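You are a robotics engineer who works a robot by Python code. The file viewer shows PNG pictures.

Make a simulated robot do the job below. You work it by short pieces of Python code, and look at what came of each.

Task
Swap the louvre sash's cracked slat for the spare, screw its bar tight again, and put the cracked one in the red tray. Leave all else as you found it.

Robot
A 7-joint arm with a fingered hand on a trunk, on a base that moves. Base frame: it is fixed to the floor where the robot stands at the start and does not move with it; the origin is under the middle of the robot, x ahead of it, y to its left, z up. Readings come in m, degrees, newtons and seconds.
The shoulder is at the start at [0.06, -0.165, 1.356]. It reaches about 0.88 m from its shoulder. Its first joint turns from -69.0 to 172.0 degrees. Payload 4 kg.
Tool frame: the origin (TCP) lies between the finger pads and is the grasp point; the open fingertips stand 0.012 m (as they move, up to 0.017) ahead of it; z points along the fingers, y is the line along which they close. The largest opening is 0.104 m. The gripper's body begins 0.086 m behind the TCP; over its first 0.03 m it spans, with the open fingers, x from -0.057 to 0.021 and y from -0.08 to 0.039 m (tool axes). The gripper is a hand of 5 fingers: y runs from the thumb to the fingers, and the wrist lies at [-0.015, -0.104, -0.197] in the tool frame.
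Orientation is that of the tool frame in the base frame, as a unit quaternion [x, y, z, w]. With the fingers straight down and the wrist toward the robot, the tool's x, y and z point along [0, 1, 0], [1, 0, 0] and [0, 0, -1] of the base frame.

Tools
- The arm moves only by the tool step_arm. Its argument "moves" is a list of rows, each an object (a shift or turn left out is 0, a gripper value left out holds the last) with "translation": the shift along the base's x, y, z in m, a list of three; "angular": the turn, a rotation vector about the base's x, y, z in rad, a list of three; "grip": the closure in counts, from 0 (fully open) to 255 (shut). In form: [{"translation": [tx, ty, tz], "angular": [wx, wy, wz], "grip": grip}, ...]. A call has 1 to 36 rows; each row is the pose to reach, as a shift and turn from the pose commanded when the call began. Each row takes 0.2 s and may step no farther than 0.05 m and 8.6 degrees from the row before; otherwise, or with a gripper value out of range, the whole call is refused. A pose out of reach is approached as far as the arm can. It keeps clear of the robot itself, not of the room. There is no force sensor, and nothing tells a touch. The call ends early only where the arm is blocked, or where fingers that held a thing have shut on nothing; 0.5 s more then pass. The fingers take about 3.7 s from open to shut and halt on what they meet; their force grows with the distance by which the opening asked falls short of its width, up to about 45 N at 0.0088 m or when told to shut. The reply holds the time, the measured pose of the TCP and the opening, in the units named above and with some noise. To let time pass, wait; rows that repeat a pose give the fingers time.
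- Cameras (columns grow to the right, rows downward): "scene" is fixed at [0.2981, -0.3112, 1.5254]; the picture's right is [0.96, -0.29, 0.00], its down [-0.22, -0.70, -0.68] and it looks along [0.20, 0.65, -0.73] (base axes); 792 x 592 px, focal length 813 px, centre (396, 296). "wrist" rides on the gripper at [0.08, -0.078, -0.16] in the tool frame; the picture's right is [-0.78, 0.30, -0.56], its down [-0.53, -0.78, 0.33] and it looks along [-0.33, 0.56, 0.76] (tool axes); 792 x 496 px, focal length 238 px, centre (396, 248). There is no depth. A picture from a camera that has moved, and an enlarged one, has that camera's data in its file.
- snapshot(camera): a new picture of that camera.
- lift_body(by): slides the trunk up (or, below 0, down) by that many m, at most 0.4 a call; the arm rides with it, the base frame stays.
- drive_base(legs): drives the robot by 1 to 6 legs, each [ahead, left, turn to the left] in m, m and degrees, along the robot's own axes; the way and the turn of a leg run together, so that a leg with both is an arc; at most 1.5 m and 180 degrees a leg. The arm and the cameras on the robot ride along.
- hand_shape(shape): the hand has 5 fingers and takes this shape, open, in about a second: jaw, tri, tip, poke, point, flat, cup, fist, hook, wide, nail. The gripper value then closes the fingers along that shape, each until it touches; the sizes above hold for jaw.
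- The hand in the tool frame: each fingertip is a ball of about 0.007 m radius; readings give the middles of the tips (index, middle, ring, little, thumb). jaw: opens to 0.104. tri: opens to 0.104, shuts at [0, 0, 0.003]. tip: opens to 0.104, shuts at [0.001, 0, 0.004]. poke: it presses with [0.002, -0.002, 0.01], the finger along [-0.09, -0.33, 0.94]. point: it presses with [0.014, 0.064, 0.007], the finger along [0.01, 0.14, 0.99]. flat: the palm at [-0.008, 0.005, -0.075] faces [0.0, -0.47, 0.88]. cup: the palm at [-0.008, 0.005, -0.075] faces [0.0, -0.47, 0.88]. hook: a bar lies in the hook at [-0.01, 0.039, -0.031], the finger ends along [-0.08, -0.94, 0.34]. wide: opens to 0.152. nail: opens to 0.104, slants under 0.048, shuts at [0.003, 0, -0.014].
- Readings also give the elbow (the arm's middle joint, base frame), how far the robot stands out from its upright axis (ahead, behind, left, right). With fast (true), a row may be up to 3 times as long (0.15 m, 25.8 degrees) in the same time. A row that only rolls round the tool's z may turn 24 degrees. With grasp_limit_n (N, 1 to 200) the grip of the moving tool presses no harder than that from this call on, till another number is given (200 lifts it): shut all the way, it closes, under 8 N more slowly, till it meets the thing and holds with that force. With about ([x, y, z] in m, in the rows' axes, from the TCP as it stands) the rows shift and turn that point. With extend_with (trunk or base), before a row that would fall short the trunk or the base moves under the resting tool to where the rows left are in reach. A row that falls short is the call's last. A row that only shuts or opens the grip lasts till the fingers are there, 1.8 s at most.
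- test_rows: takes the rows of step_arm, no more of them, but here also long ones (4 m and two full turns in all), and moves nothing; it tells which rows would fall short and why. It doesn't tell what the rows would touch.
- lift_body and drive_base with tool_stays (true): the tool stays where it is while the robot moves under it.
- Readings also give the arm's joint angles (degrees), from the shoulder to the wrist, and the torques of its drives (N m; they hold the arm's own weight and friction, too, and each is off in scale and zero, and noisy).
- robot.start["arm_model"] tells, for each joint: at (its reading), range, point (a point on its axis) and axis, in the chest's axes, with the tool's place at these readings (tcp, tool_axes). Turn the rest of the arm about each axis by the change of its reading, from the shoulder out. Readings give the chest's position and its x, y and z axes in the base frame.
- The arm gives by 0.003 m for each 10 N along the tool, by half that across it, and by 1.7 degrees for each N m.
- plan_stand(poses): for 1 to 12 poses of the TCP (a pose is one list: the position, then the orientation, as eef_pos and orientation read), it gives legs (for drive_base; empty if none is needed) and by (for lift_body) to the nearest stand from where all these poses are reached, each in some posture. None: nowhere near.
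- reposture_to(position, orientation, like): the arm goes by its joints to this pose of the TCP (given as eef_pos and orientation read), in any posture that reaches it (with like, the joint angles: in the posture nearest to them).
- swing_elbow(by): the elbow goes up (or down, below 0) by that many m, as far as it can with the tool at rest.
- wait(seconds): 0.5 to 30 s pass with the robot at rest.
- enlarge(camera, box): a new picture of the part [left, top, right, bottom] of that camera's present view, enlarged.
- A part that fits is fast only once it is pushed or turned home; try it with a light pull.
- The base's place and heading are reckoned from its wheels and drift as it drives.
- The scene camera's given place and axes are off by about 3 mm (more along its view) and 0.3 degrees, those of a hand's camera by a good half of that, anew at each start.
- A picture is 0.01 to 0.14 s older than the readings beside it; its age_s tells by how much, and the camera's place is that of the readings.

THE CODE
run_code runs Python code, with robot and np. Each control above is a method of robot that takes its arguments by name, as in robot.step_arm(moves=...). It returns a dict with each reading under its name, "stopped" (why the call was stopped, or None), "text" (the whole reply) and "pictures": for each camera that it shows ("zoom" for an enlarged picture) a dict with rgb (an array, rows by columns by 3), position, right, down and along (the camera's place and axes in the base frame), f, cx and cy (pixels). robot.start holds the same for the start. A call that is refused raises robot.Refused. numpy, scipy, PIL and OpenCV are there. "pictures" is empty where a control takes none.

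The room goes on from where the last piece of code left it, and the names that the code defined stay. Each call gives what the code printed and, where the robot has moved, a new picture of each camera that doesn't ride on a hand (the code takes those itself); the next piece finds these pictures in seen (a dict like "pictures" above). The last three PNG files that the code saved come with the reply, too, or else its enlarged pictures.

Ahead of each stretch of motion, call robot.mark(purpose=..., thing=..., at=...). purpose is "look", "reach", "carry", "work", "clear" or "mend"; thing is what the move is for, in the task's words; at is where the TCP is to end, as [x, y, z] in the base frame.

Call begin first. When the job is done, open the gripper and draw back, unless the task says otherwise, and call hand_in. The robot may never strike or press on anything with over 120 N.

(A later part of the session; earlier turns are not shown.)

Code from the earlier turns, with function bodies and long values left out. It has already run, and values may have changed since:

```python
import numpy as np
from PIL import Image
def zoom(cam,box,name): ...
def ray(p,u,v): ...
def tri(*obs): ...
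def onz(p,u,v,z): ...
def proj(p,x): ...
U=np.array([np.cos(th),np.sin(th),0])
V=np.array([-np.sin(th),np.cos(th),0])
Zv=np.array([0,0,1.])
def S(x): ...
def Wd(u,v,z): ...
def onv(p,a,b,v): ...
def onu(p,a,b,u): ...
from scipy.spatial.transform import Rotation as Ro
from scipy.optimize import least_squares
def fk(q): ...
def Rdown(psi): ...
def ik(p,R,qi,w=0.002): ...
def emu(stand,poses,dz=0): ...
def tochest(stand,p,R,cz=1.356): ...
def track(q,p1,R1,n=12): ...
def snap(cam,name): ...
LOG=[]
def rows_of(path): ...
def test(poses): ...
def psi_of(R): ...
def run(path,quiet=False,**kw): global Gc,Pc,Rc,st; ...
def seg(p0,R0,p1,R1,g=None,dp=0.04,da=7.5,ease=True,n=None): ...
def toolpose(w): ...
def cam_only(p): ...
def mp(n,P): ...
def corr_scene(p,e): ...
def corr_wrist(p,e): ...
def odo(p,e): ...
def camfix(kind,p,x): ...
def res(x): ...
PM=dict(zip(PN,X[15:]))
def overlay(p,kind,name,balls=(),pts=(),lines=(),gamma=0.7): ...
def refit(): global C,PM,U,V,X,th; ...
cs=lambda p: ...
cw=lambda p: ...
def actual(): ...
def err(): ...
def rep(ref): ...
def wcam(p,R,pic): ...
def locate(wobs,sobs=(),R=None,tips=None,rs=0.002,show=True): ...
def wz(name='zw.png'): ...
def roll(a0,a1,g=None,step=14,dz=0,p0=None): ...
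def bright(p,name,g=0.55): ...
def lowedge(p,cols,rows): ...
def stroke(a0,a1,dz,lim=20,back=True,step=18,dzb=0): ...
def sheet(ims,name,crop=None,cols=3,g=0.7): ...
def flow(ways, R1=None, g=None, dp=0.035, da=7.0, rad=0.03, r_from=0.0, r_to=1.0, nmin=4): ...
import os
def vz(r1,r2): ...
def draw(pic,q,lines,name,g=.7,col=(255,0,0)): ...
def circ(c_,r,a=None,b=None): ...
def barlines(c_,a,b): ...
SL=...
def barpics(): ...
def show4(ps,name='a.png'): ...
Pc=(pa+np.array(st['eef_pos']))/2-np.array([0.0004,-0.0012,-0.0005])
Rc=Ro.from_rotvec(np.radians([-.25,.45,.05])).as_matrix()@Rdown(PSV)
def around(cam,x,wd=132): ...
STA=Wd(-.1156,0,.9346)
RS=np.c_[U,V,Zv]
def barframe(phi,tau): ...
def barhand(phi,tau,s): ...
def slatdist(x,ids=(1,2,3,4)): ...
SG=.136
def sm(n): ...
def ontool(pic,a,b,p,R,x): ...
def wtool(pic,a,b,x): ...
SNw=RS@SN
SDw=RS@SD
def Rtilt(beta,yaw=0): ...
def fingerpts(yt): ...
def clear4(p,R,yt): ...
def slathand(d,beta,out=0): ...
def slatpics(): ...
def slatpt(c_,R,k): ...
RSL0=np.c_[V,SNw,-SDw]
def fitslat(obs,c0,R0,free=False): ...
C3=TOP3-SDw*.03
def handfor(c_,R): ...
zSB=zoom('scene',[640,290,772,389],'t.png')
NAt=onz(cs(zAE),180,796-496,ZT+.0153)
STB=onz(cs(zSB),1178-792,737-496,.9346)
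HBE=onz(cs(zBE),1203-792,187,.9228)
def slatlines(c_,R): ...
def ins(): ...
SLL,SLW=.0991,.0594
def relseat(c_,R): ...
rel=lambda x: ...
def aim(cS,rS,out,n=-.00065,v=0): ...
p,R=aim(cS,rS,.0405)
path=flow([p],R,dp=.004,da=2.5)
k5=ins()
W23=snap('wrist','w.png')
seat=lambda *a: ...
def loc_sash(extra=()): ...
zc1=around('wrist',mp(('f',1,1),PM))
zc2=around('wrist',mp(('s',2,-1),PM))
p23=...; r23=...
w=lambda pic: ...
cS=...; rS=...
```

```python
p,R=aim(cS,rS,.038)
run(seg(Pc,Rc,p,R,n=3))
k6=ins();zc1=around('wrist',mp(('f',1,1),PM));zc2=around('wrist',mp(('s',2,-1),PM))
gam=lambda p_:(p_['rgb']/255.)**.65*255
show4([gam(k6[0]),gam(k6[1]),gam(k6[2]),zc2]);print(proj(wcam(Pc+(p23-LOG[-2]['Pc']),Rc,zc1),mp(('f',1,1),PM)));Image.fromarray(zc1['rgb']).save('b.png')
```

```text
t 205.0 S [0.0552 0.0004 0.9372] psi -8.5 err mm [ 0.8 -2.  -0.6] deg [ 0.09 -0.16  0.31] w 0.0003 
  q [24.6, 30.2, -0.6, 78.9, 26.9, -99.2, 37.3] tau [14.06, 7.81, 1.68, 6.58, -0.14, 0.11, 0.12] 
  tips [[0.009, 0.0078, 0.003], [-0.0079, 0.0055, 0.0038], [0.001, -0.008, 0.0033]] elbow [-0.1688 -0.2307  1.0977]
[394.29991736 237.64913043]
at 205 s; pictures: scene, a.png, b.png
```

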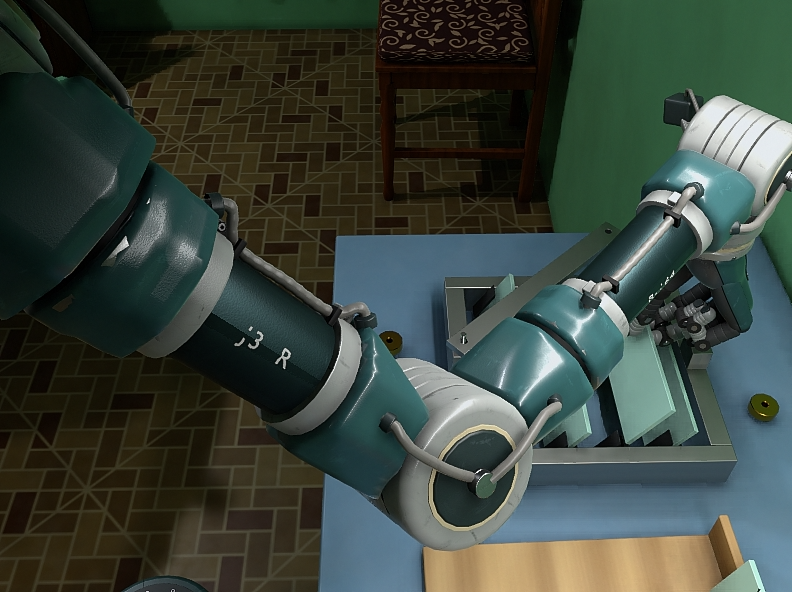

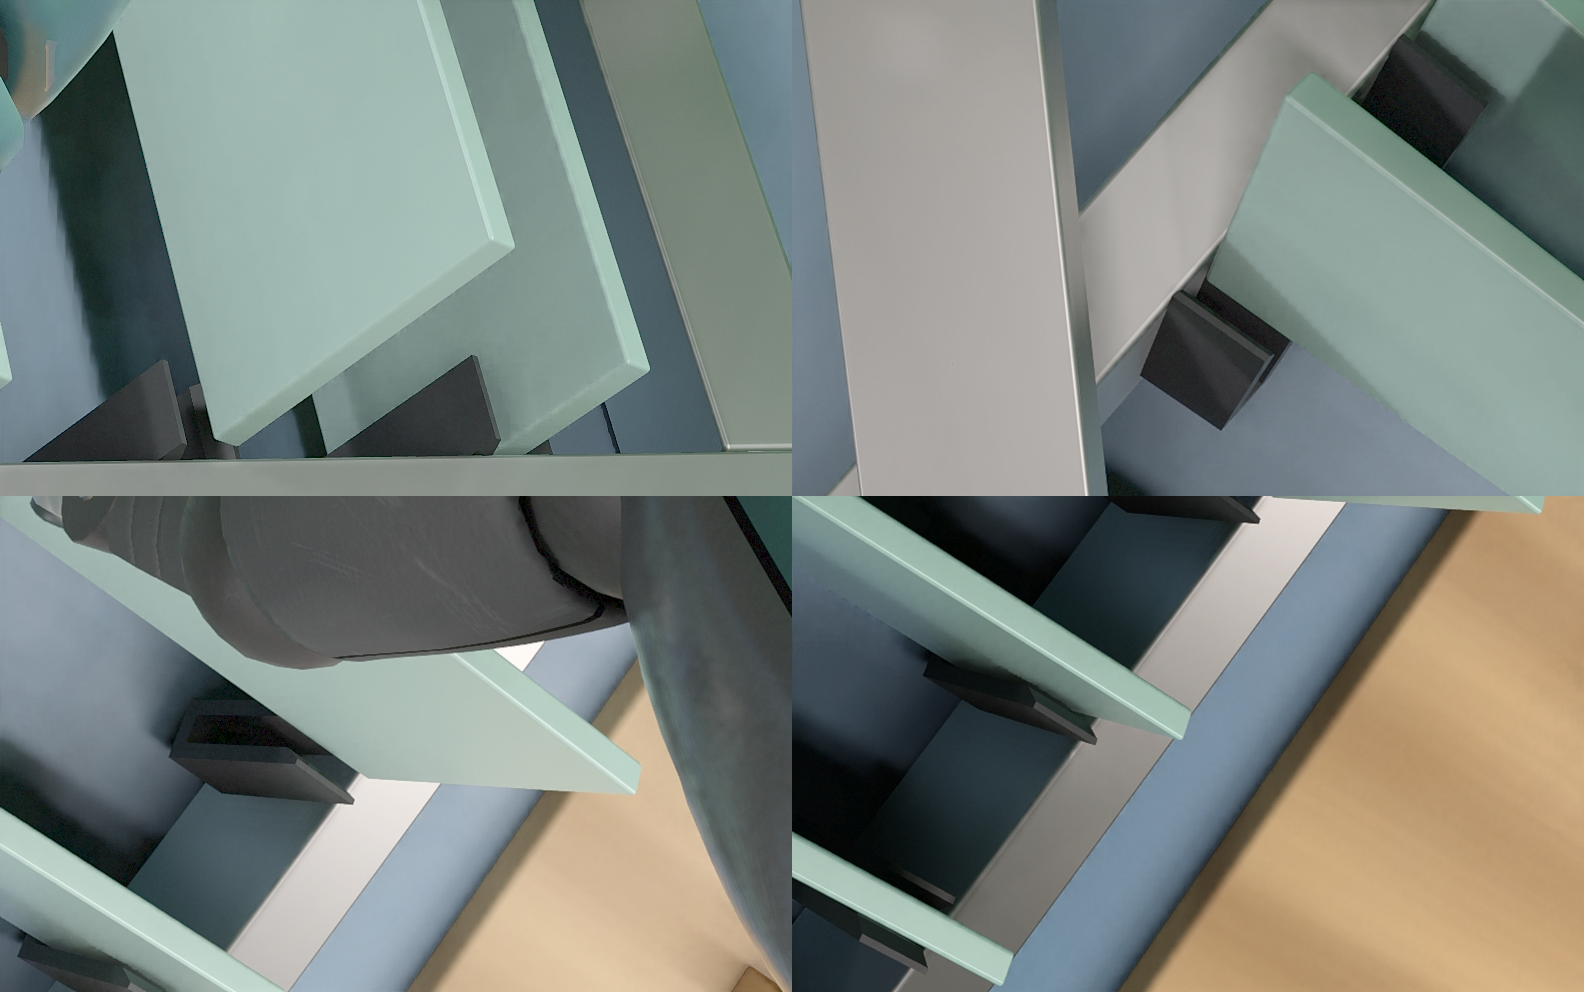

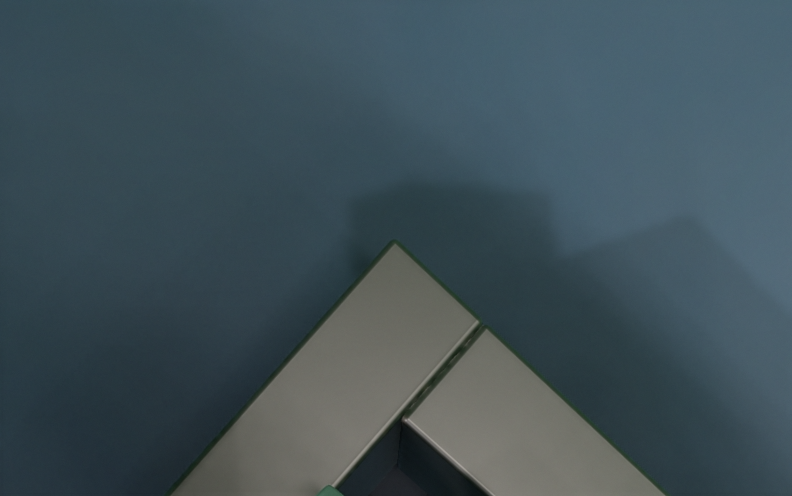

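```python
p24,r24=locate([(zc1,394,238,mp(('f',1,1),PM)),(zc2,1183-792,740-496,mp(('s',2,-1),PM)),(zc2,1004-792,986-496,mp(('s',1,-1),PM)),(k6[1],1175-792,295,seat(100.7,-6.5,-6.1)),(k6[2],296,761-496,seat(-85.3,-6.6,-6.1))])
w=lambda pic:wcam(p24,r24,pic)
cS,rS=fitslat([(cs(k6[0]),492,238,(-1,-1,-1)),(cs(k6[0]),516,246,(-1,1,-1)),(cs(k6[0]),215,438,(-1,-1,1)),(cs(k6[0]),238,447,(-1,1,1)),
 (w(k6[1]),494,98,(1,-1,-1)),(w(k6[1]),520,72,(1,1,-1)),(w(k6[1]),415,281,(1,-1,1)),(w(k6[2]),364,282,(-1,-1,1)),(w(k6[2]),636,299,(-1,-1,-1)),(w(k6[2]),642,269,(-1,1,-1))],C3+SDw*.04,RSL0)
relseat(cS,rS)
e=[rel(cS+rS@[s*SLL,0,SLW/2]) for s in(-1,1)]
assert all(abs(x[1]+.65)<1.5 for x in e)
pI,RI=aim(cS,rS,0)
run([(pI+SDw*o_,RI,None) for o_ in (.0365,.0345,.032,.029,.026,.024)])
k7=ins();show4([gam(k) for k in k7]+[zoom('scene',[590,290,722,389],'t.png')])
```

```text
loc act-cmd mm [-0.9 -1.4  0.1] rot [ 0.05 -0.03  0.18] sd [0.1 0.1 0.2] res [ 0.3  0.3  0.9 -0.5  0.2 -0.9 -1.2 -0.  -0.1  1.2]
res [-0.5 -0.7  0.6  0.3 -0.9 -0.4  0.5 -0.7 -0.7  1.4  1.9 -0.4 -0.5 -0.3  1.8 -0.1 -1.1  0.6 -0.5 -1. ] size [0. 0.]
centre rel seat (v,n,down) mm [ -0.1   0.  -37.7] rot deg [-0.15 -0.26 -0.13] bottom ends [array([-99.4,   0.3,  -8.5]), array([98.8, -0.1, -7.6])]
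t 206.7 S [0.0478 0.0004 0.9256] psi -8.6 err mm [-0.9 -2.5 -0.2] deg [-0.18 -0.15 -0.02] w 0.0003 
  q [22.9, 29.6, -0.5, 79.7, 26.4, -98.2, 38.2] tau [13.79, 7.33, 1.5, 6.27, -0.12, 0.26, 0.04] 
  tips [[0.009, 0.0078, 0.003], [-0.0079, 0.0055, 0.0038], [0.001, -0.008, 0.0033]] elbow [-0.1707 -0.2324  1.0916]
at 207 s; pictures: scene, a.png
```

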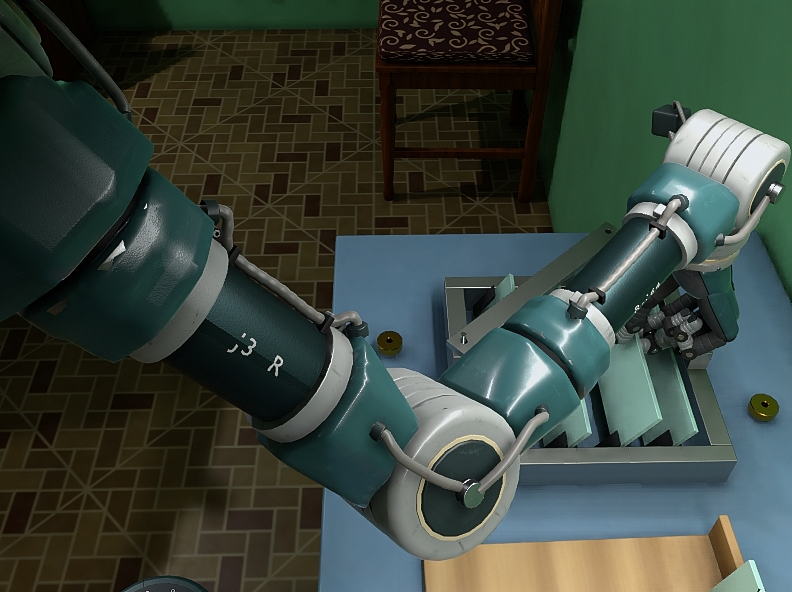

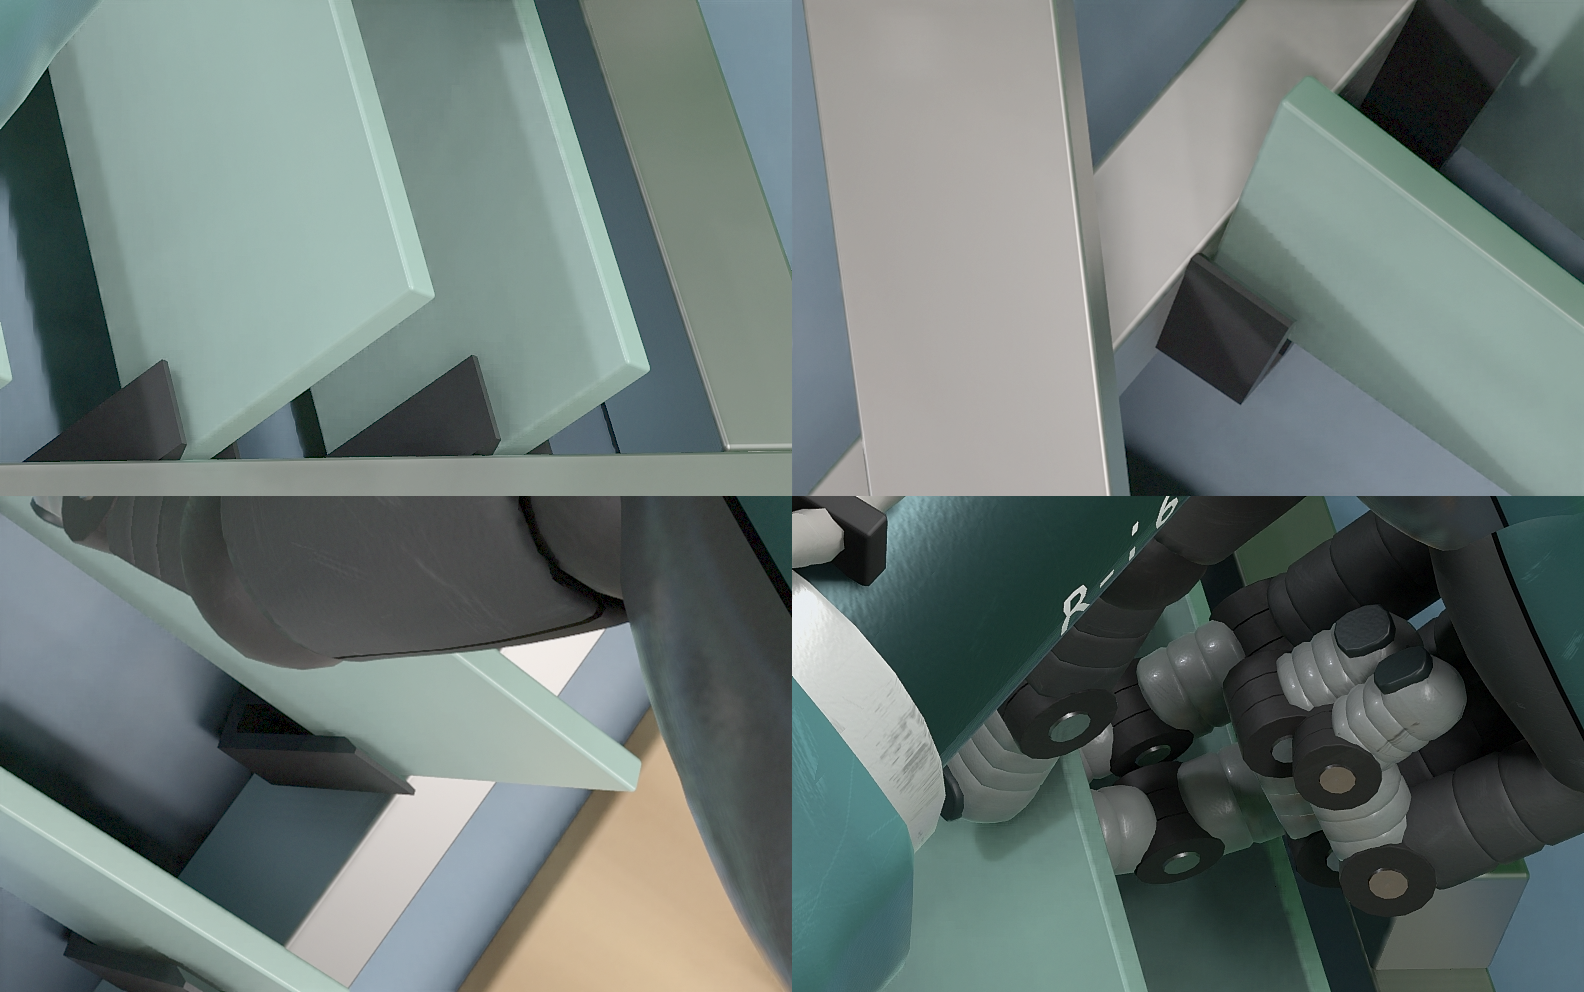

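```python
pin=np.array([.001,-.0007,.0034])
def inspose(o_,db):
    R=Ro.from_rotvec(-V*np.radians(db)).as_matrix()@RI;return pI+RI@pin+SDw*o_+SNw*.0004*db/21-R@pin,R
steps=[(.022,1.5),(.019,5),(.015,9),(.011,13),(.007,17),(.003,20),(.0005,21),(-.0007,21)]
print([float(clear4(*inspose(*s),.006)) for s in [(.024,0)]+steps],clear4(*inspose(*steps[-1]),.015))
robot.mark(purpose='work',thing="slide the spare slat home",at=inspose(*steps[-1])[0].tolist())
run([(*inspose(*s),None) for s in steps])
k8=slatpics();show4(k8)
```

```text
[5.0, 4.7, 5.1, 5.5, 6.4, 7.5, 8.4, 8.5, 8.2] 2.4
t 208.5 S [0.0348 0.0004 0.9048] psi -9.5 err mm [ 0.4 -3.4 -0.1] deg [-0.21  0.28 -0.1 ] w 0.0003 
  q [10.1, 29.4, -5.0, 95.8, 11.1, -86.0, 48.6] tau [9.04, 7.33, 2.35, 5.63, -0.78, 0.33, 0.06] 
  tips [[0.0084, 0.0086, 0.0041], [-0.0067, 0.0071, 0.0032], [0.0007, -0.0061, 0.0038]] elbow [-0.2136 -0.2775  1.0691]
at 208 s; pictures: scene, a.png
```

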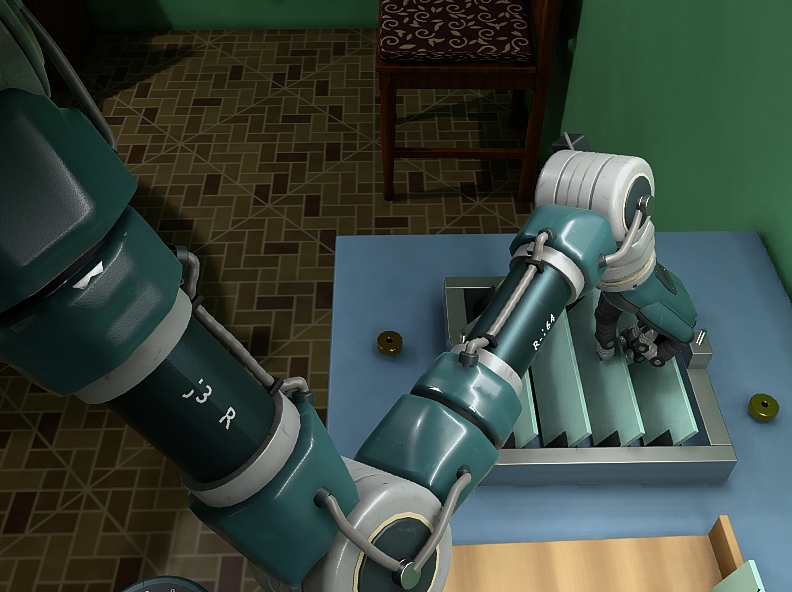

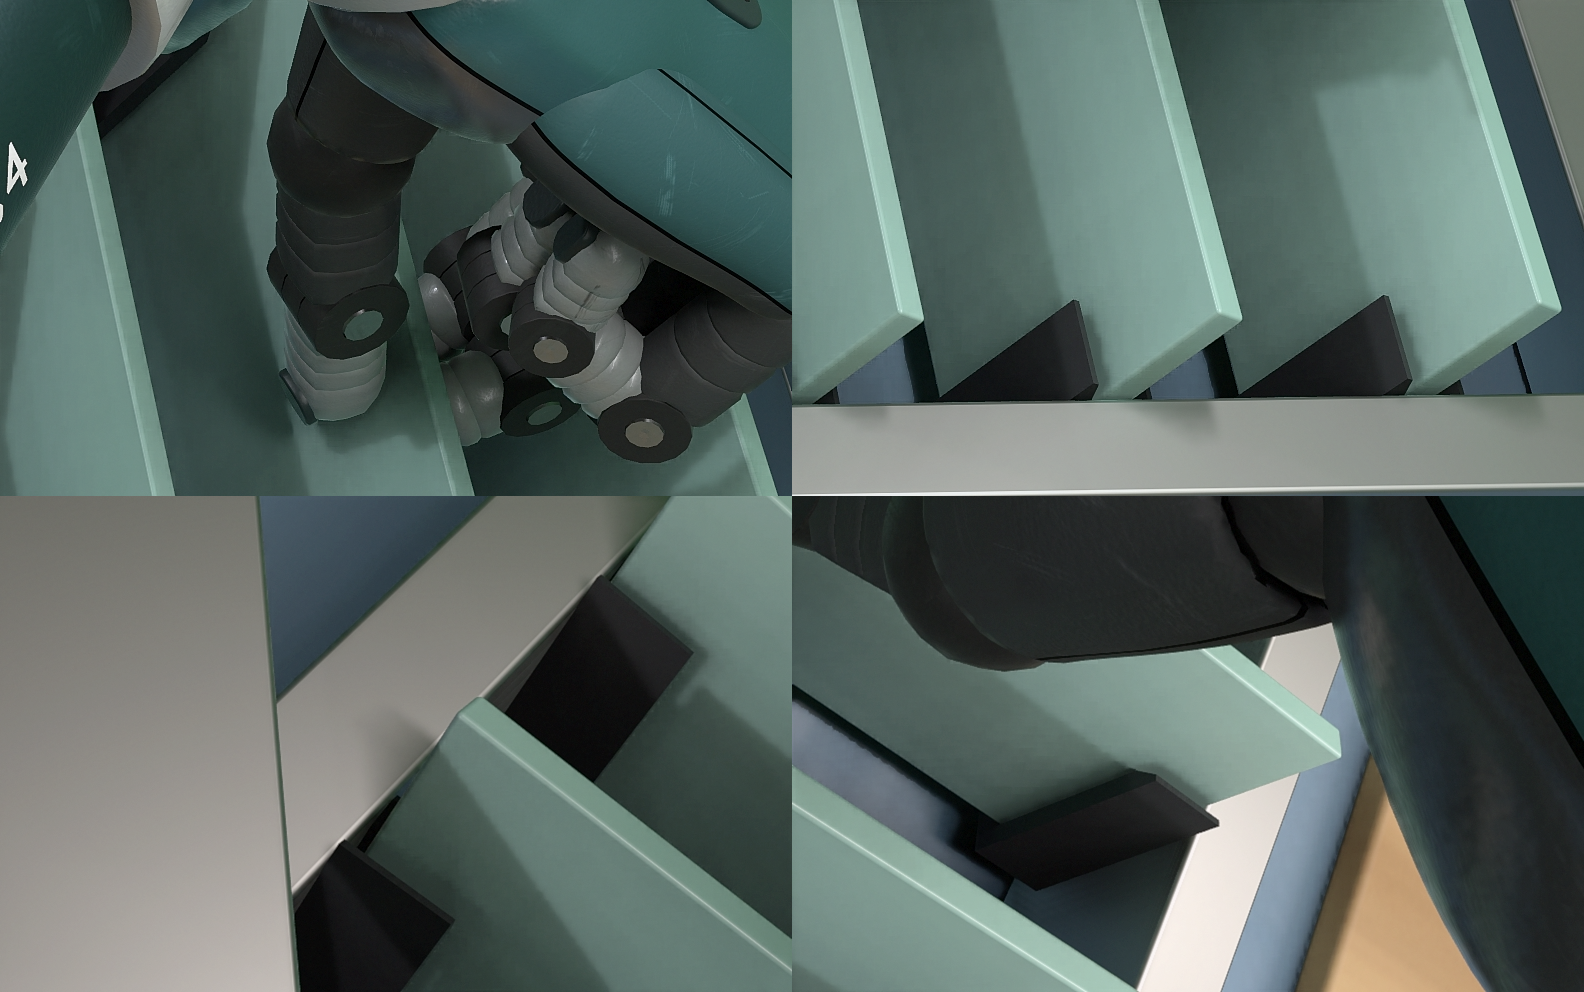

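```python
robot.mark(purpose='clear',thing="the spare slat",at=(Pc+SDw*.035).tolist())
run([(Pc,Rc,217)],quiet=True)
PH=42.2;p,R=barhand(PH,0,SG);p=p+R[:,1]*-.0006
robot.mark(purpose='reach',thing="the sash's bar",at=p.tolist())
path=flow([Pc+SDw*.055,p+Zv*.04,p+Zv*.012],R,r_from=.15,r_to=.92,dp=.03,da=8.3,rad=.018)
path=[(p_,R_,167 if i>7 else None) for i,(p_,R_,g) in enumerate(path)]
print(len(path),test([(p_,R_) for p_,R_,g in path]),[S(x[0])[2] for x in path[:10]])
run(path)
o,Rb=barframe(PH,0);bl=barlines((HBE+Wd(-.1145,-.0006,.9239))/2,Rb[:,0],Rb[:,1])
kk=[zoom('wrist',[290,240,422,323],'t.png'),around('wrist',STA),around('wrist',mp(('s',3,1),PM))]
show4([draw(k,wcam(Pc,Rc,k),SL+bl,None) for k in kk]+[zoom('scene',[570,380,702,479],'t.png')])
```

```text
24 every row is in reach [np.float64(0.9061), np.float64(0.9101), np.float64(0.9168), np.float64(0.9248), np.float64(0.9328), np.float64(0.9409), np.float64(0.9491), np.float64(0.9534), np.float64(0.9546), np.float64(0.9554)]
t 215.2 S [-0.0149  0.0917  0.9356] psi 117.0 err mm [ 0.8 -1.8 -0. ] deg [-0.03  0.11  0.02] w 0.0378 
  q [31.5, 36.3, -22.2, 72.0, 77.7, -85.5, -77.8] tau [13.63, 6.95, 3.35, 4.92, 0.8, 0.25, 0.06] 
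  tips [[0.0093, 0.0249, 0.0039], [-0.0088, 0.0253, 0.0036], [0.0012, -0.0263, 0.002]] elbow [-0.1315 -0.2295  1.1301]
at 215 s; pictures: scene, a.png
```

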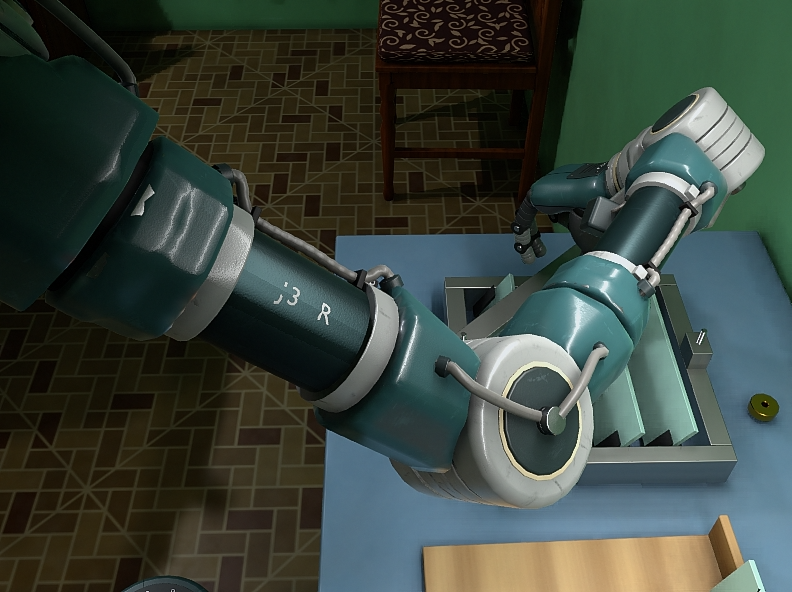

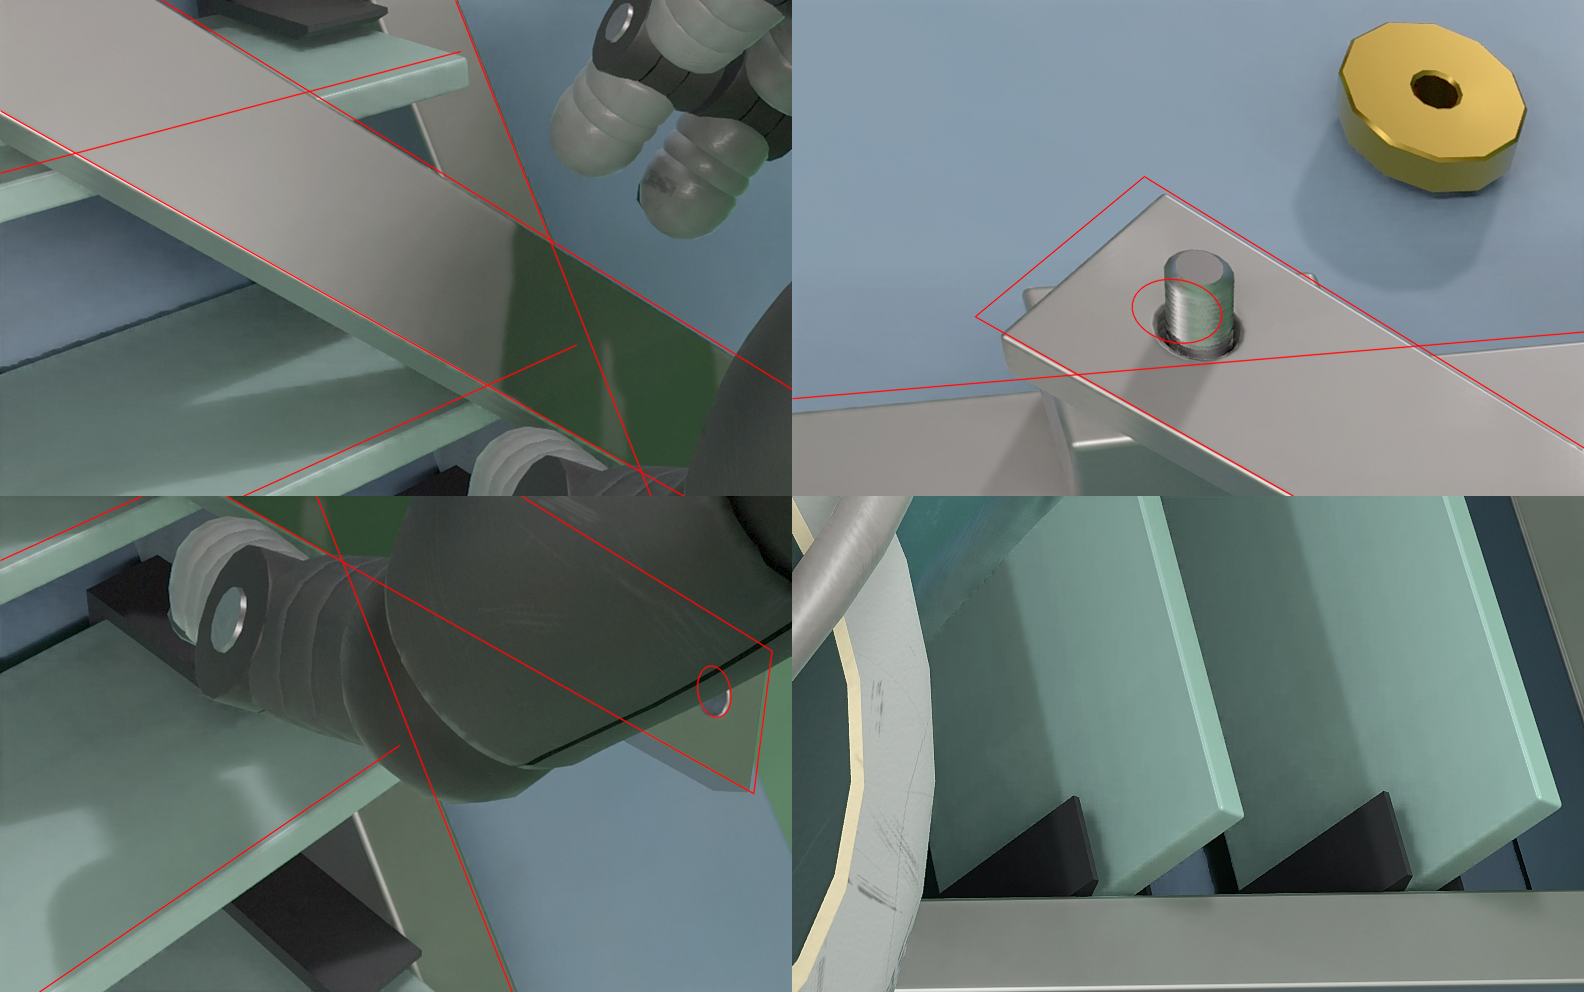

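```python
p25,r25=locate([(kk[1],1200-792,266,STA),(kk[0],466,57,mp(('s',1,1),PM)),(kk[2],711,692-496,HBE),(kk[1],1436-792,90,NAt)])
print(RS.T@(p25-Pc), Rc.T@(p25-Pc))
```

```text
loc act-cmd mm [-1.3 -0.5  0.5] rot [ 0.05 -0.01 -0.12] sd [0.1 0.1 0.2] res [-0.4 -0.2 -0.4  0.6  0.1 -0.2  1.  -0.1]
[-0.00113413 -0.00087552  0.00052111] [ 0.00142827  0.00011323 -0.00052109]
at 215 s; pictures: none, as the robot has not moved
```

```python
off0=np.array([.0013,.0005,-.0004]);off1=np.array([.0004,.0005,0])
p,R=barhand(PH,-.2,SG+.0004);p=p-R[:,1]*.0006+off0
run([(p+Zv*.006,R,None),(p+Zv*.002,R,None),(p,R,None),(p,R,255)],grasp_limit_n=20)
a0=[around('wrist',STA),zoom('wrist',[290,240,422,323],'t.png')]
def bh(ph,tau):
    p,R=barhand(ph,tau,SG);t=ph/PH;return p-R[:,1]*.0006+off0*t+off1*(1-t),R
robot.mark(purpose='work',thing="swing the bar back onto the far stud",at=bh(0,0)[0].tolist())
path=[(*bh(PH,t),None) for t in (.5,1.2)]+[(*bh(PH+(9-PH)*t,1.5+4.0*min(1,t*1.1)),None) for t in sm(12)]
run(path)
a1=[around('wrist',STA),zoom('wrist',[290,240,422,323],'t.png'),zoom('wrist',[400,305,532,388],'t.png'),zoom('scene',[420,280,552,379],'t.png')];show4(a1);sheet(a0,'b.png',cols=2)
```

```text
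t 218.1 S [-0.0135  0.0927  0.9227] psi 117.0 err mm [ 0.2 -1.7  0. ] deg [ 0.06 -0.07 -0.09] w 0.0155 
  q [31.6, 35.4, -22.6, 69.7, 77.3, -84.5, -79.5] tau [13.58, 6.39, 3.03, 5.28, 0.61, 0.11, 0.1] 
  tips [[0.0089, 0.0144, 0.0045], [-0.0087, 0.0136, 0.0039], [0.0001, -0.0192, 0.0029]] elbow [-0.1349 -0.2289  1.1302]
t 221.2 S [0.0183 0.0222 0.9375] psi 83.8 err mm [ 0.3 -1.9 -0.8] deg [0.19 0.21 0.08] w 0.0168 
  q [9.6, 45.3, -7.8, 91.5, 69.6, -65.5, -50.1] tau [9.62, 10.25, 4.11, 5.18, 0.68, 0.66, 0.09] 
  tips [[0.0089, 0.0144, 0.0045], [-0.0087, 0.0136, 0.0039], [0.0001, -0.0192, 0.0029]] elbow [-0.1688 -0.3361  1.1224]
at 221 s; pictures: scene, a.png, b.png
```

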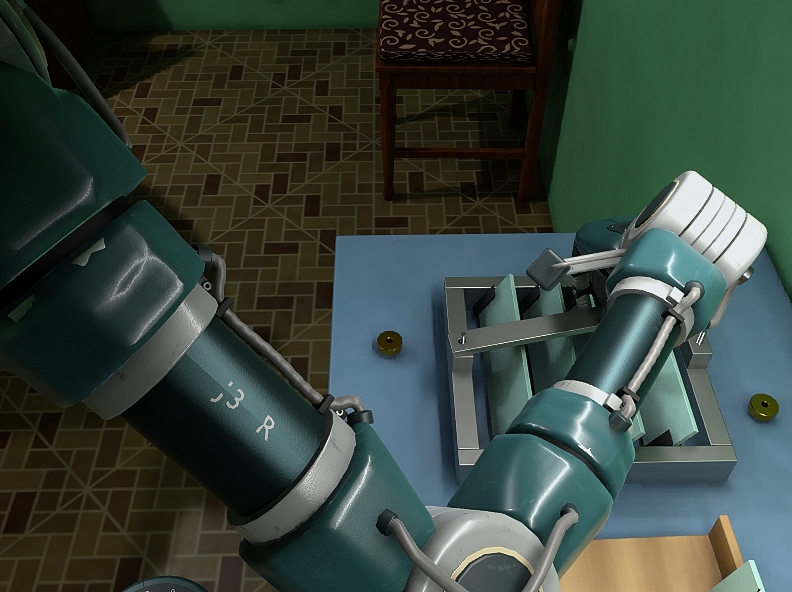

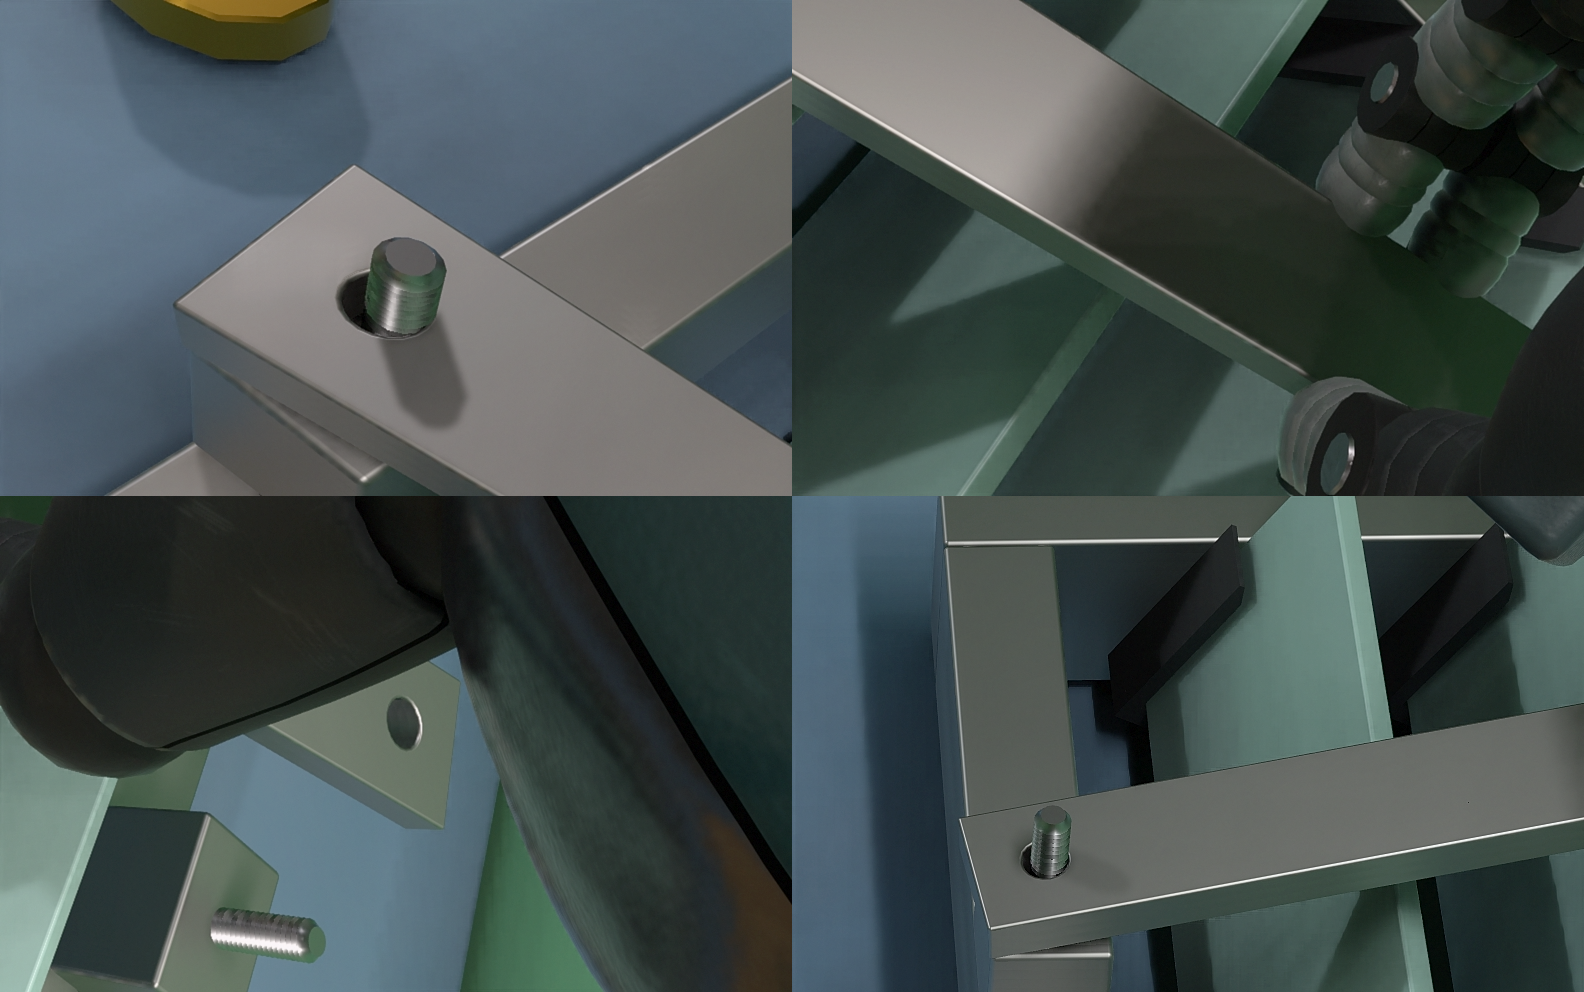

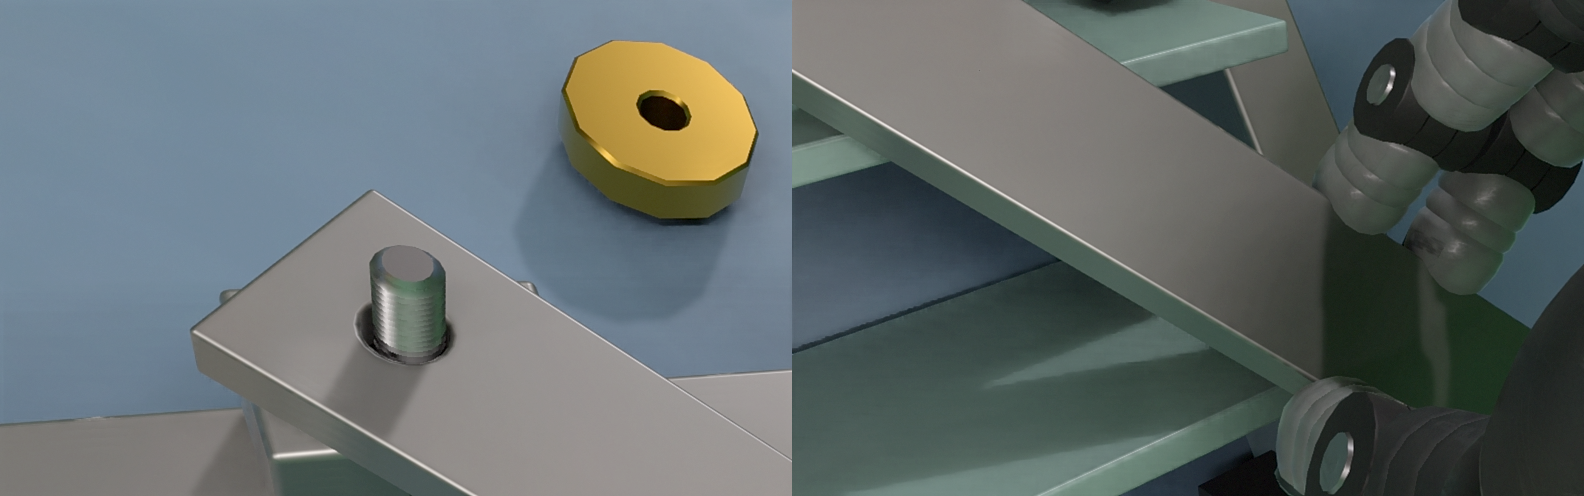

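```python
def fitbar(obs,c0,R0):
    def f(x):
        R=R0@Ro.from_rotvec(x[3:6]).as_matrix()
        return np.r_[np.concatenate([proj(q,c0+x[:3]+R@np.array(k))-[a,b] for q,a,b,k in obs])/1.5,x[:3]/.02,x[3:6]/.1]
    s=least_squares(f,np.zeros(6),x_scale=1e-3);print('res',s.fun[:-6].round(1))
    c_,R=c0+s.x[:3],R0@Ro.from_rotvec(s.x[3:6]).as_matrix()
    print('ypr',Ro.from_matrix(RS.T@R).as_euler('ZYX',degrees=True).round(2),'A bottom',S(c_+R@[-.1153,0,-.008]),'B bottom',S(c_+R@[.1153,0,-.008]))
    return c_,R
zc1=around('wrist',mp(('s',2,-1),PM));Image.fromarray(zc1['rgb']).save('b.png');os.remove('t.png');print(proj(wcam(Pc,Rc,zc1),mp(('s',2,-1),PM)))
p26,r26=locate([(a1[0],410,257,STA),(a1[2],317,446,STB)])
w=lambda pic:wcam(p26,r26,pic);BU,BV,HU=.1271,.0118,.1153
o,Rb=barframe(9,5.5)
cB,rB=fitbar([(cs(a1[3]),167,323,(-BU,BV,0)),(cs(a1[3]),199,433,(-BU,-BV,0)),(cs(a1[3]),253,364,(-HU,0,0)),(w(a1[0]),354,165,(-BU,BV,0)),(w(a1[0]),173,305,(-BU,-BV,0)),
 (w(a1[2]),404,227,(HU,0,0)),(w(a1[2]),445,333,(BU,-BV,0)),(w(a1[2]),459,187,(BU,BV,0)),(w(a1[2]),406,332,(BU,-BV,-.008))],o+Rb@[HU,0,.004],Rb)
```

```text
[396.50001434 253.95806873]
loc act-cmd mm [-1.2  0.2 -0.4] rot [ 0.01  0.02 -0.05] sd [0.1 0.1 0.2] res [ 0.1 -0.1 -0.1  0.1]
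res [ 0.5  0.4 -0.6  0.3  1.1  0.5  0.9 -0.4 -0.6 -0.4 -0.  -0.1  0.4  0.3  0.5 -1.3 -1.   0.8]
ypr [ 8.51 -4.79 -1.25] A bottom [-0.1154 -0.001   0.9166] B bottom [0.1119 0.033  0.9358]
at 221 s; pictures: b.png
```

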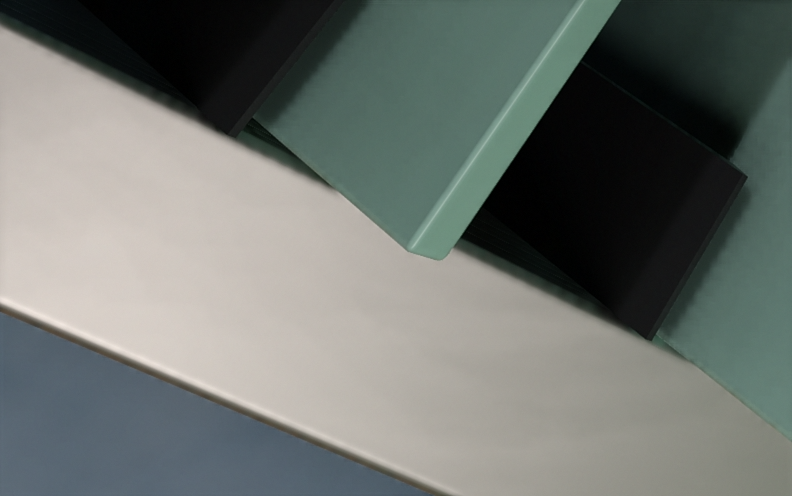

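```python
p26,r26=locate([(a1[0],410,257,STA),(a1[2],317,446,STB),(zc1,408,251,mp(('s',2,-1),PM))])
def bh2(ph,tau,du=.0005,dv=0):
    p,R=bh(ph,tau);return p+U*du+V*dv,R
run([(*bh2(ph,t),None) for ph,t in [(8.3,6.0),(6.5,6.2),(4,6.2),(2,6.2),(1.0,6.0),(.75,5.8)]])
def bp():return [around('wrist',STA),around('wrist',mp(('s',2,-1),PM)),zoom('wrist',[400,305,532,388],'t.png'),zoom('scene',[420,280,552,379],'t.png')]
a2=bp();show4(a2);zsb=zoom('scene',[650,280,782,379],'b.png')
```

```text
loc act-cmd mm [-1.  -0.1 -0.1] rot [-0.04  0.23  0.07] sd [0.1 0.1 0.2] res [ 0.4 -0.6 -1.3 -0.5  0.4  0.9]
t 222.8 S [0.0203 0.0028 0.9383] psi 75.6 err mm [-0.2 -1.  -0.5] deg [ 0.14 -0.11  0.03] w 0.0168 
  q [3.6, 46.5, -3.9, 96.2, 65.1, -61.9, -41.0] tau [9.51, 10.24, 4.03, 5.74, 0.32, 0.71, 0.14] 
  tips [[0.0089, 0.0144, 0.0045], [-0.0087, 0.0136, 0.0039], [0.0001, -0.0192, 0.0029]] elbow [-0.1796 -0.3587  1.1229]
at 223 s; pictures: scene, a.png, b.png
```

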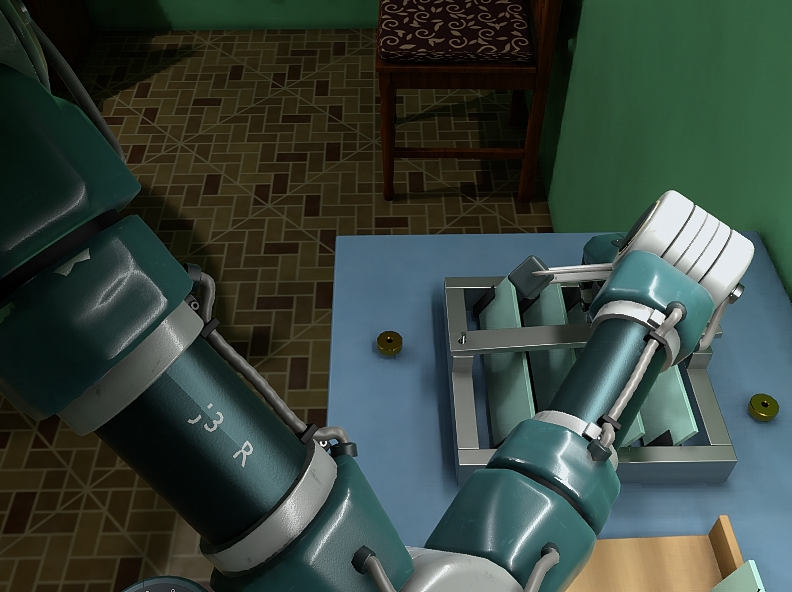

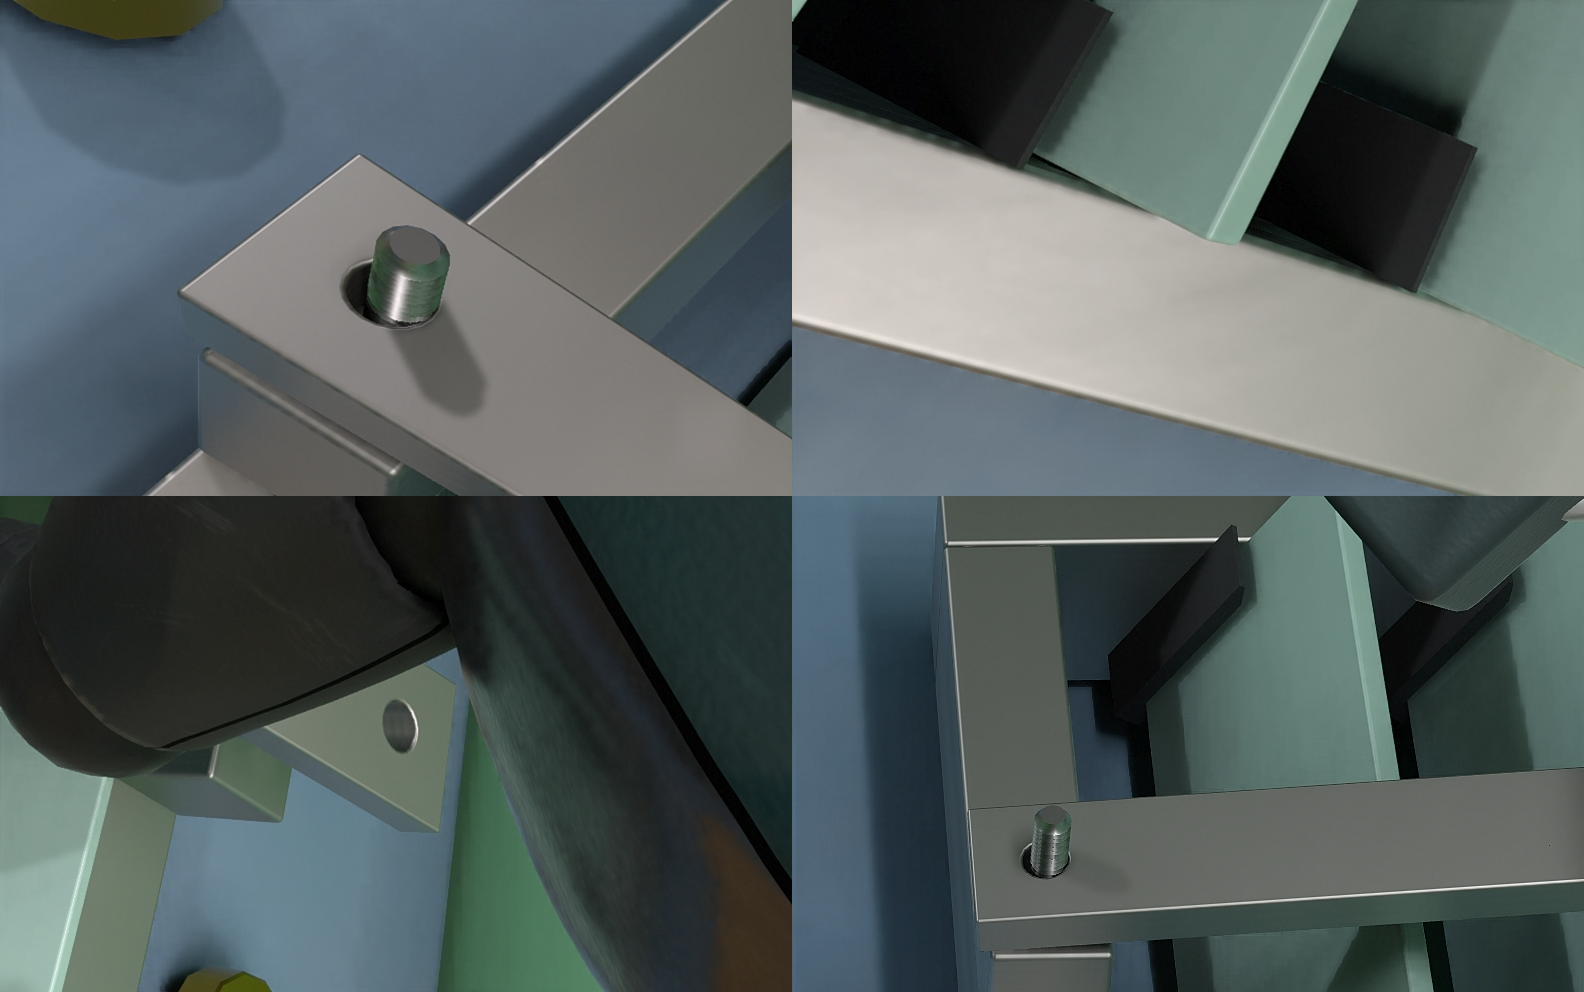

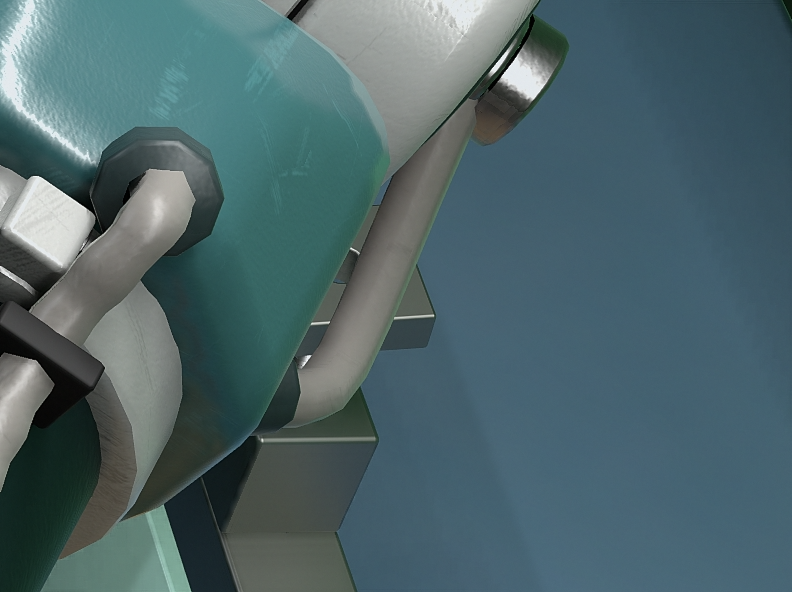

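```python
PCB=onz(cs(zSB),1231-792,876-496,.9159);print(S(PCB))
p27,r27=locate([(a2[0],413,243,STA),(a2[1],1207-792,239,mp(('s',2,-1),PM)),(a2[2],283,822-496,PCB)])
w=lambda pic:wcam(p27,r27,pic)
o,Rb=barframe(0,5.3)
cB,rB=fitbar([(cs(a2[3]),968-792,809-496,(-BU,BV,0)),(cs(a2[3]),977-792,921-496,(-BU,-BV,0)),(cs(a2[3]),253,363,(-HU,0,0)),(w(a2[0]),359,154,(-BU,BV,0)),(w(a2[0]),178,293,(-BU,-BV,0)),
 (w(a2[2]),400,230,(HU,0,0)),(w(a2[2]),440,336,(BU,-BV,0)),(w(a2[2]),455,189,(BU,BV,0)),(w(a2[2]),401,335,(BU,-BV,-.008)),(cs(zsb),436,316,(BU,-BV,0)),(cs(zsb),428,346,(BU,-BV,-.008))],o+Rb@[HU,0,.004],Rb)
print(S(STB),S(tri((w(a2[2]),440,336),(cs(zsb),436,316))[0]))
```

```text
[ 0.1249 -0.0136  0.9159]
loc act-cmd mm [-1.  -1.  -0.3] rot [-0.   -0.06  0.05] sd [0.1 0.1 0.2] res [-0.1  0.2 -0.2 -0.1  0.4 -0.2]
res [ 0.9  1.1  0.6  0.9  1.3  1.3  1.1 -0.7 -0.8 -1.6  0.1 -0.7  0.6  0.1  1.2 -0.8 -0.7  0.3  0.4 -0.5 -1.   1.7]
ypr [-0.14 -5.15 -0.81] A bottom [-0.1153 -0.001   0.9165] B bottom [ 0.1144 -0.0015  0.9372]
[ 0.1149 -0.      0.9346] [ 0.1253 -0.0133  0.9462]
at 223 s; pictures: none, as the robot has not moved
```

```python
run([(*bh2(.8,t,du,.0009),None) for t,du in [(5.6,.0008),(5.2,.0008),(4.7,.0008),(4.0,.0008),(3.2,.0007),(2.6,.0006)]])
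a3=bp();a3[1]=zoom('scene',[650,280,782,379],'t.png');show4(a3)
```

```text
t 224.3 S [0.0211 0.0038 0.9302] psi 75.6 err mm [ 0.1  0.1 -0.6] deg [ 0.17 -0.31  0.11] w 0.0168 
  q [5.5, 45.7, -4.8, 92.7, 67.8, -63.3, -42.7] tau [9.37, 10.04, 4.14, 5.44, 0.45, 0.87, 0.09] 
  tips [[0.0089, 0.0144, 0.0045], [-0.0087, 0.0136, 0.0039], [0.0001, -0.0192, 0.0029]] elbow [-0.1787 -0.3511  1.1209]
at 224 s; pictures: scene, a.png
```

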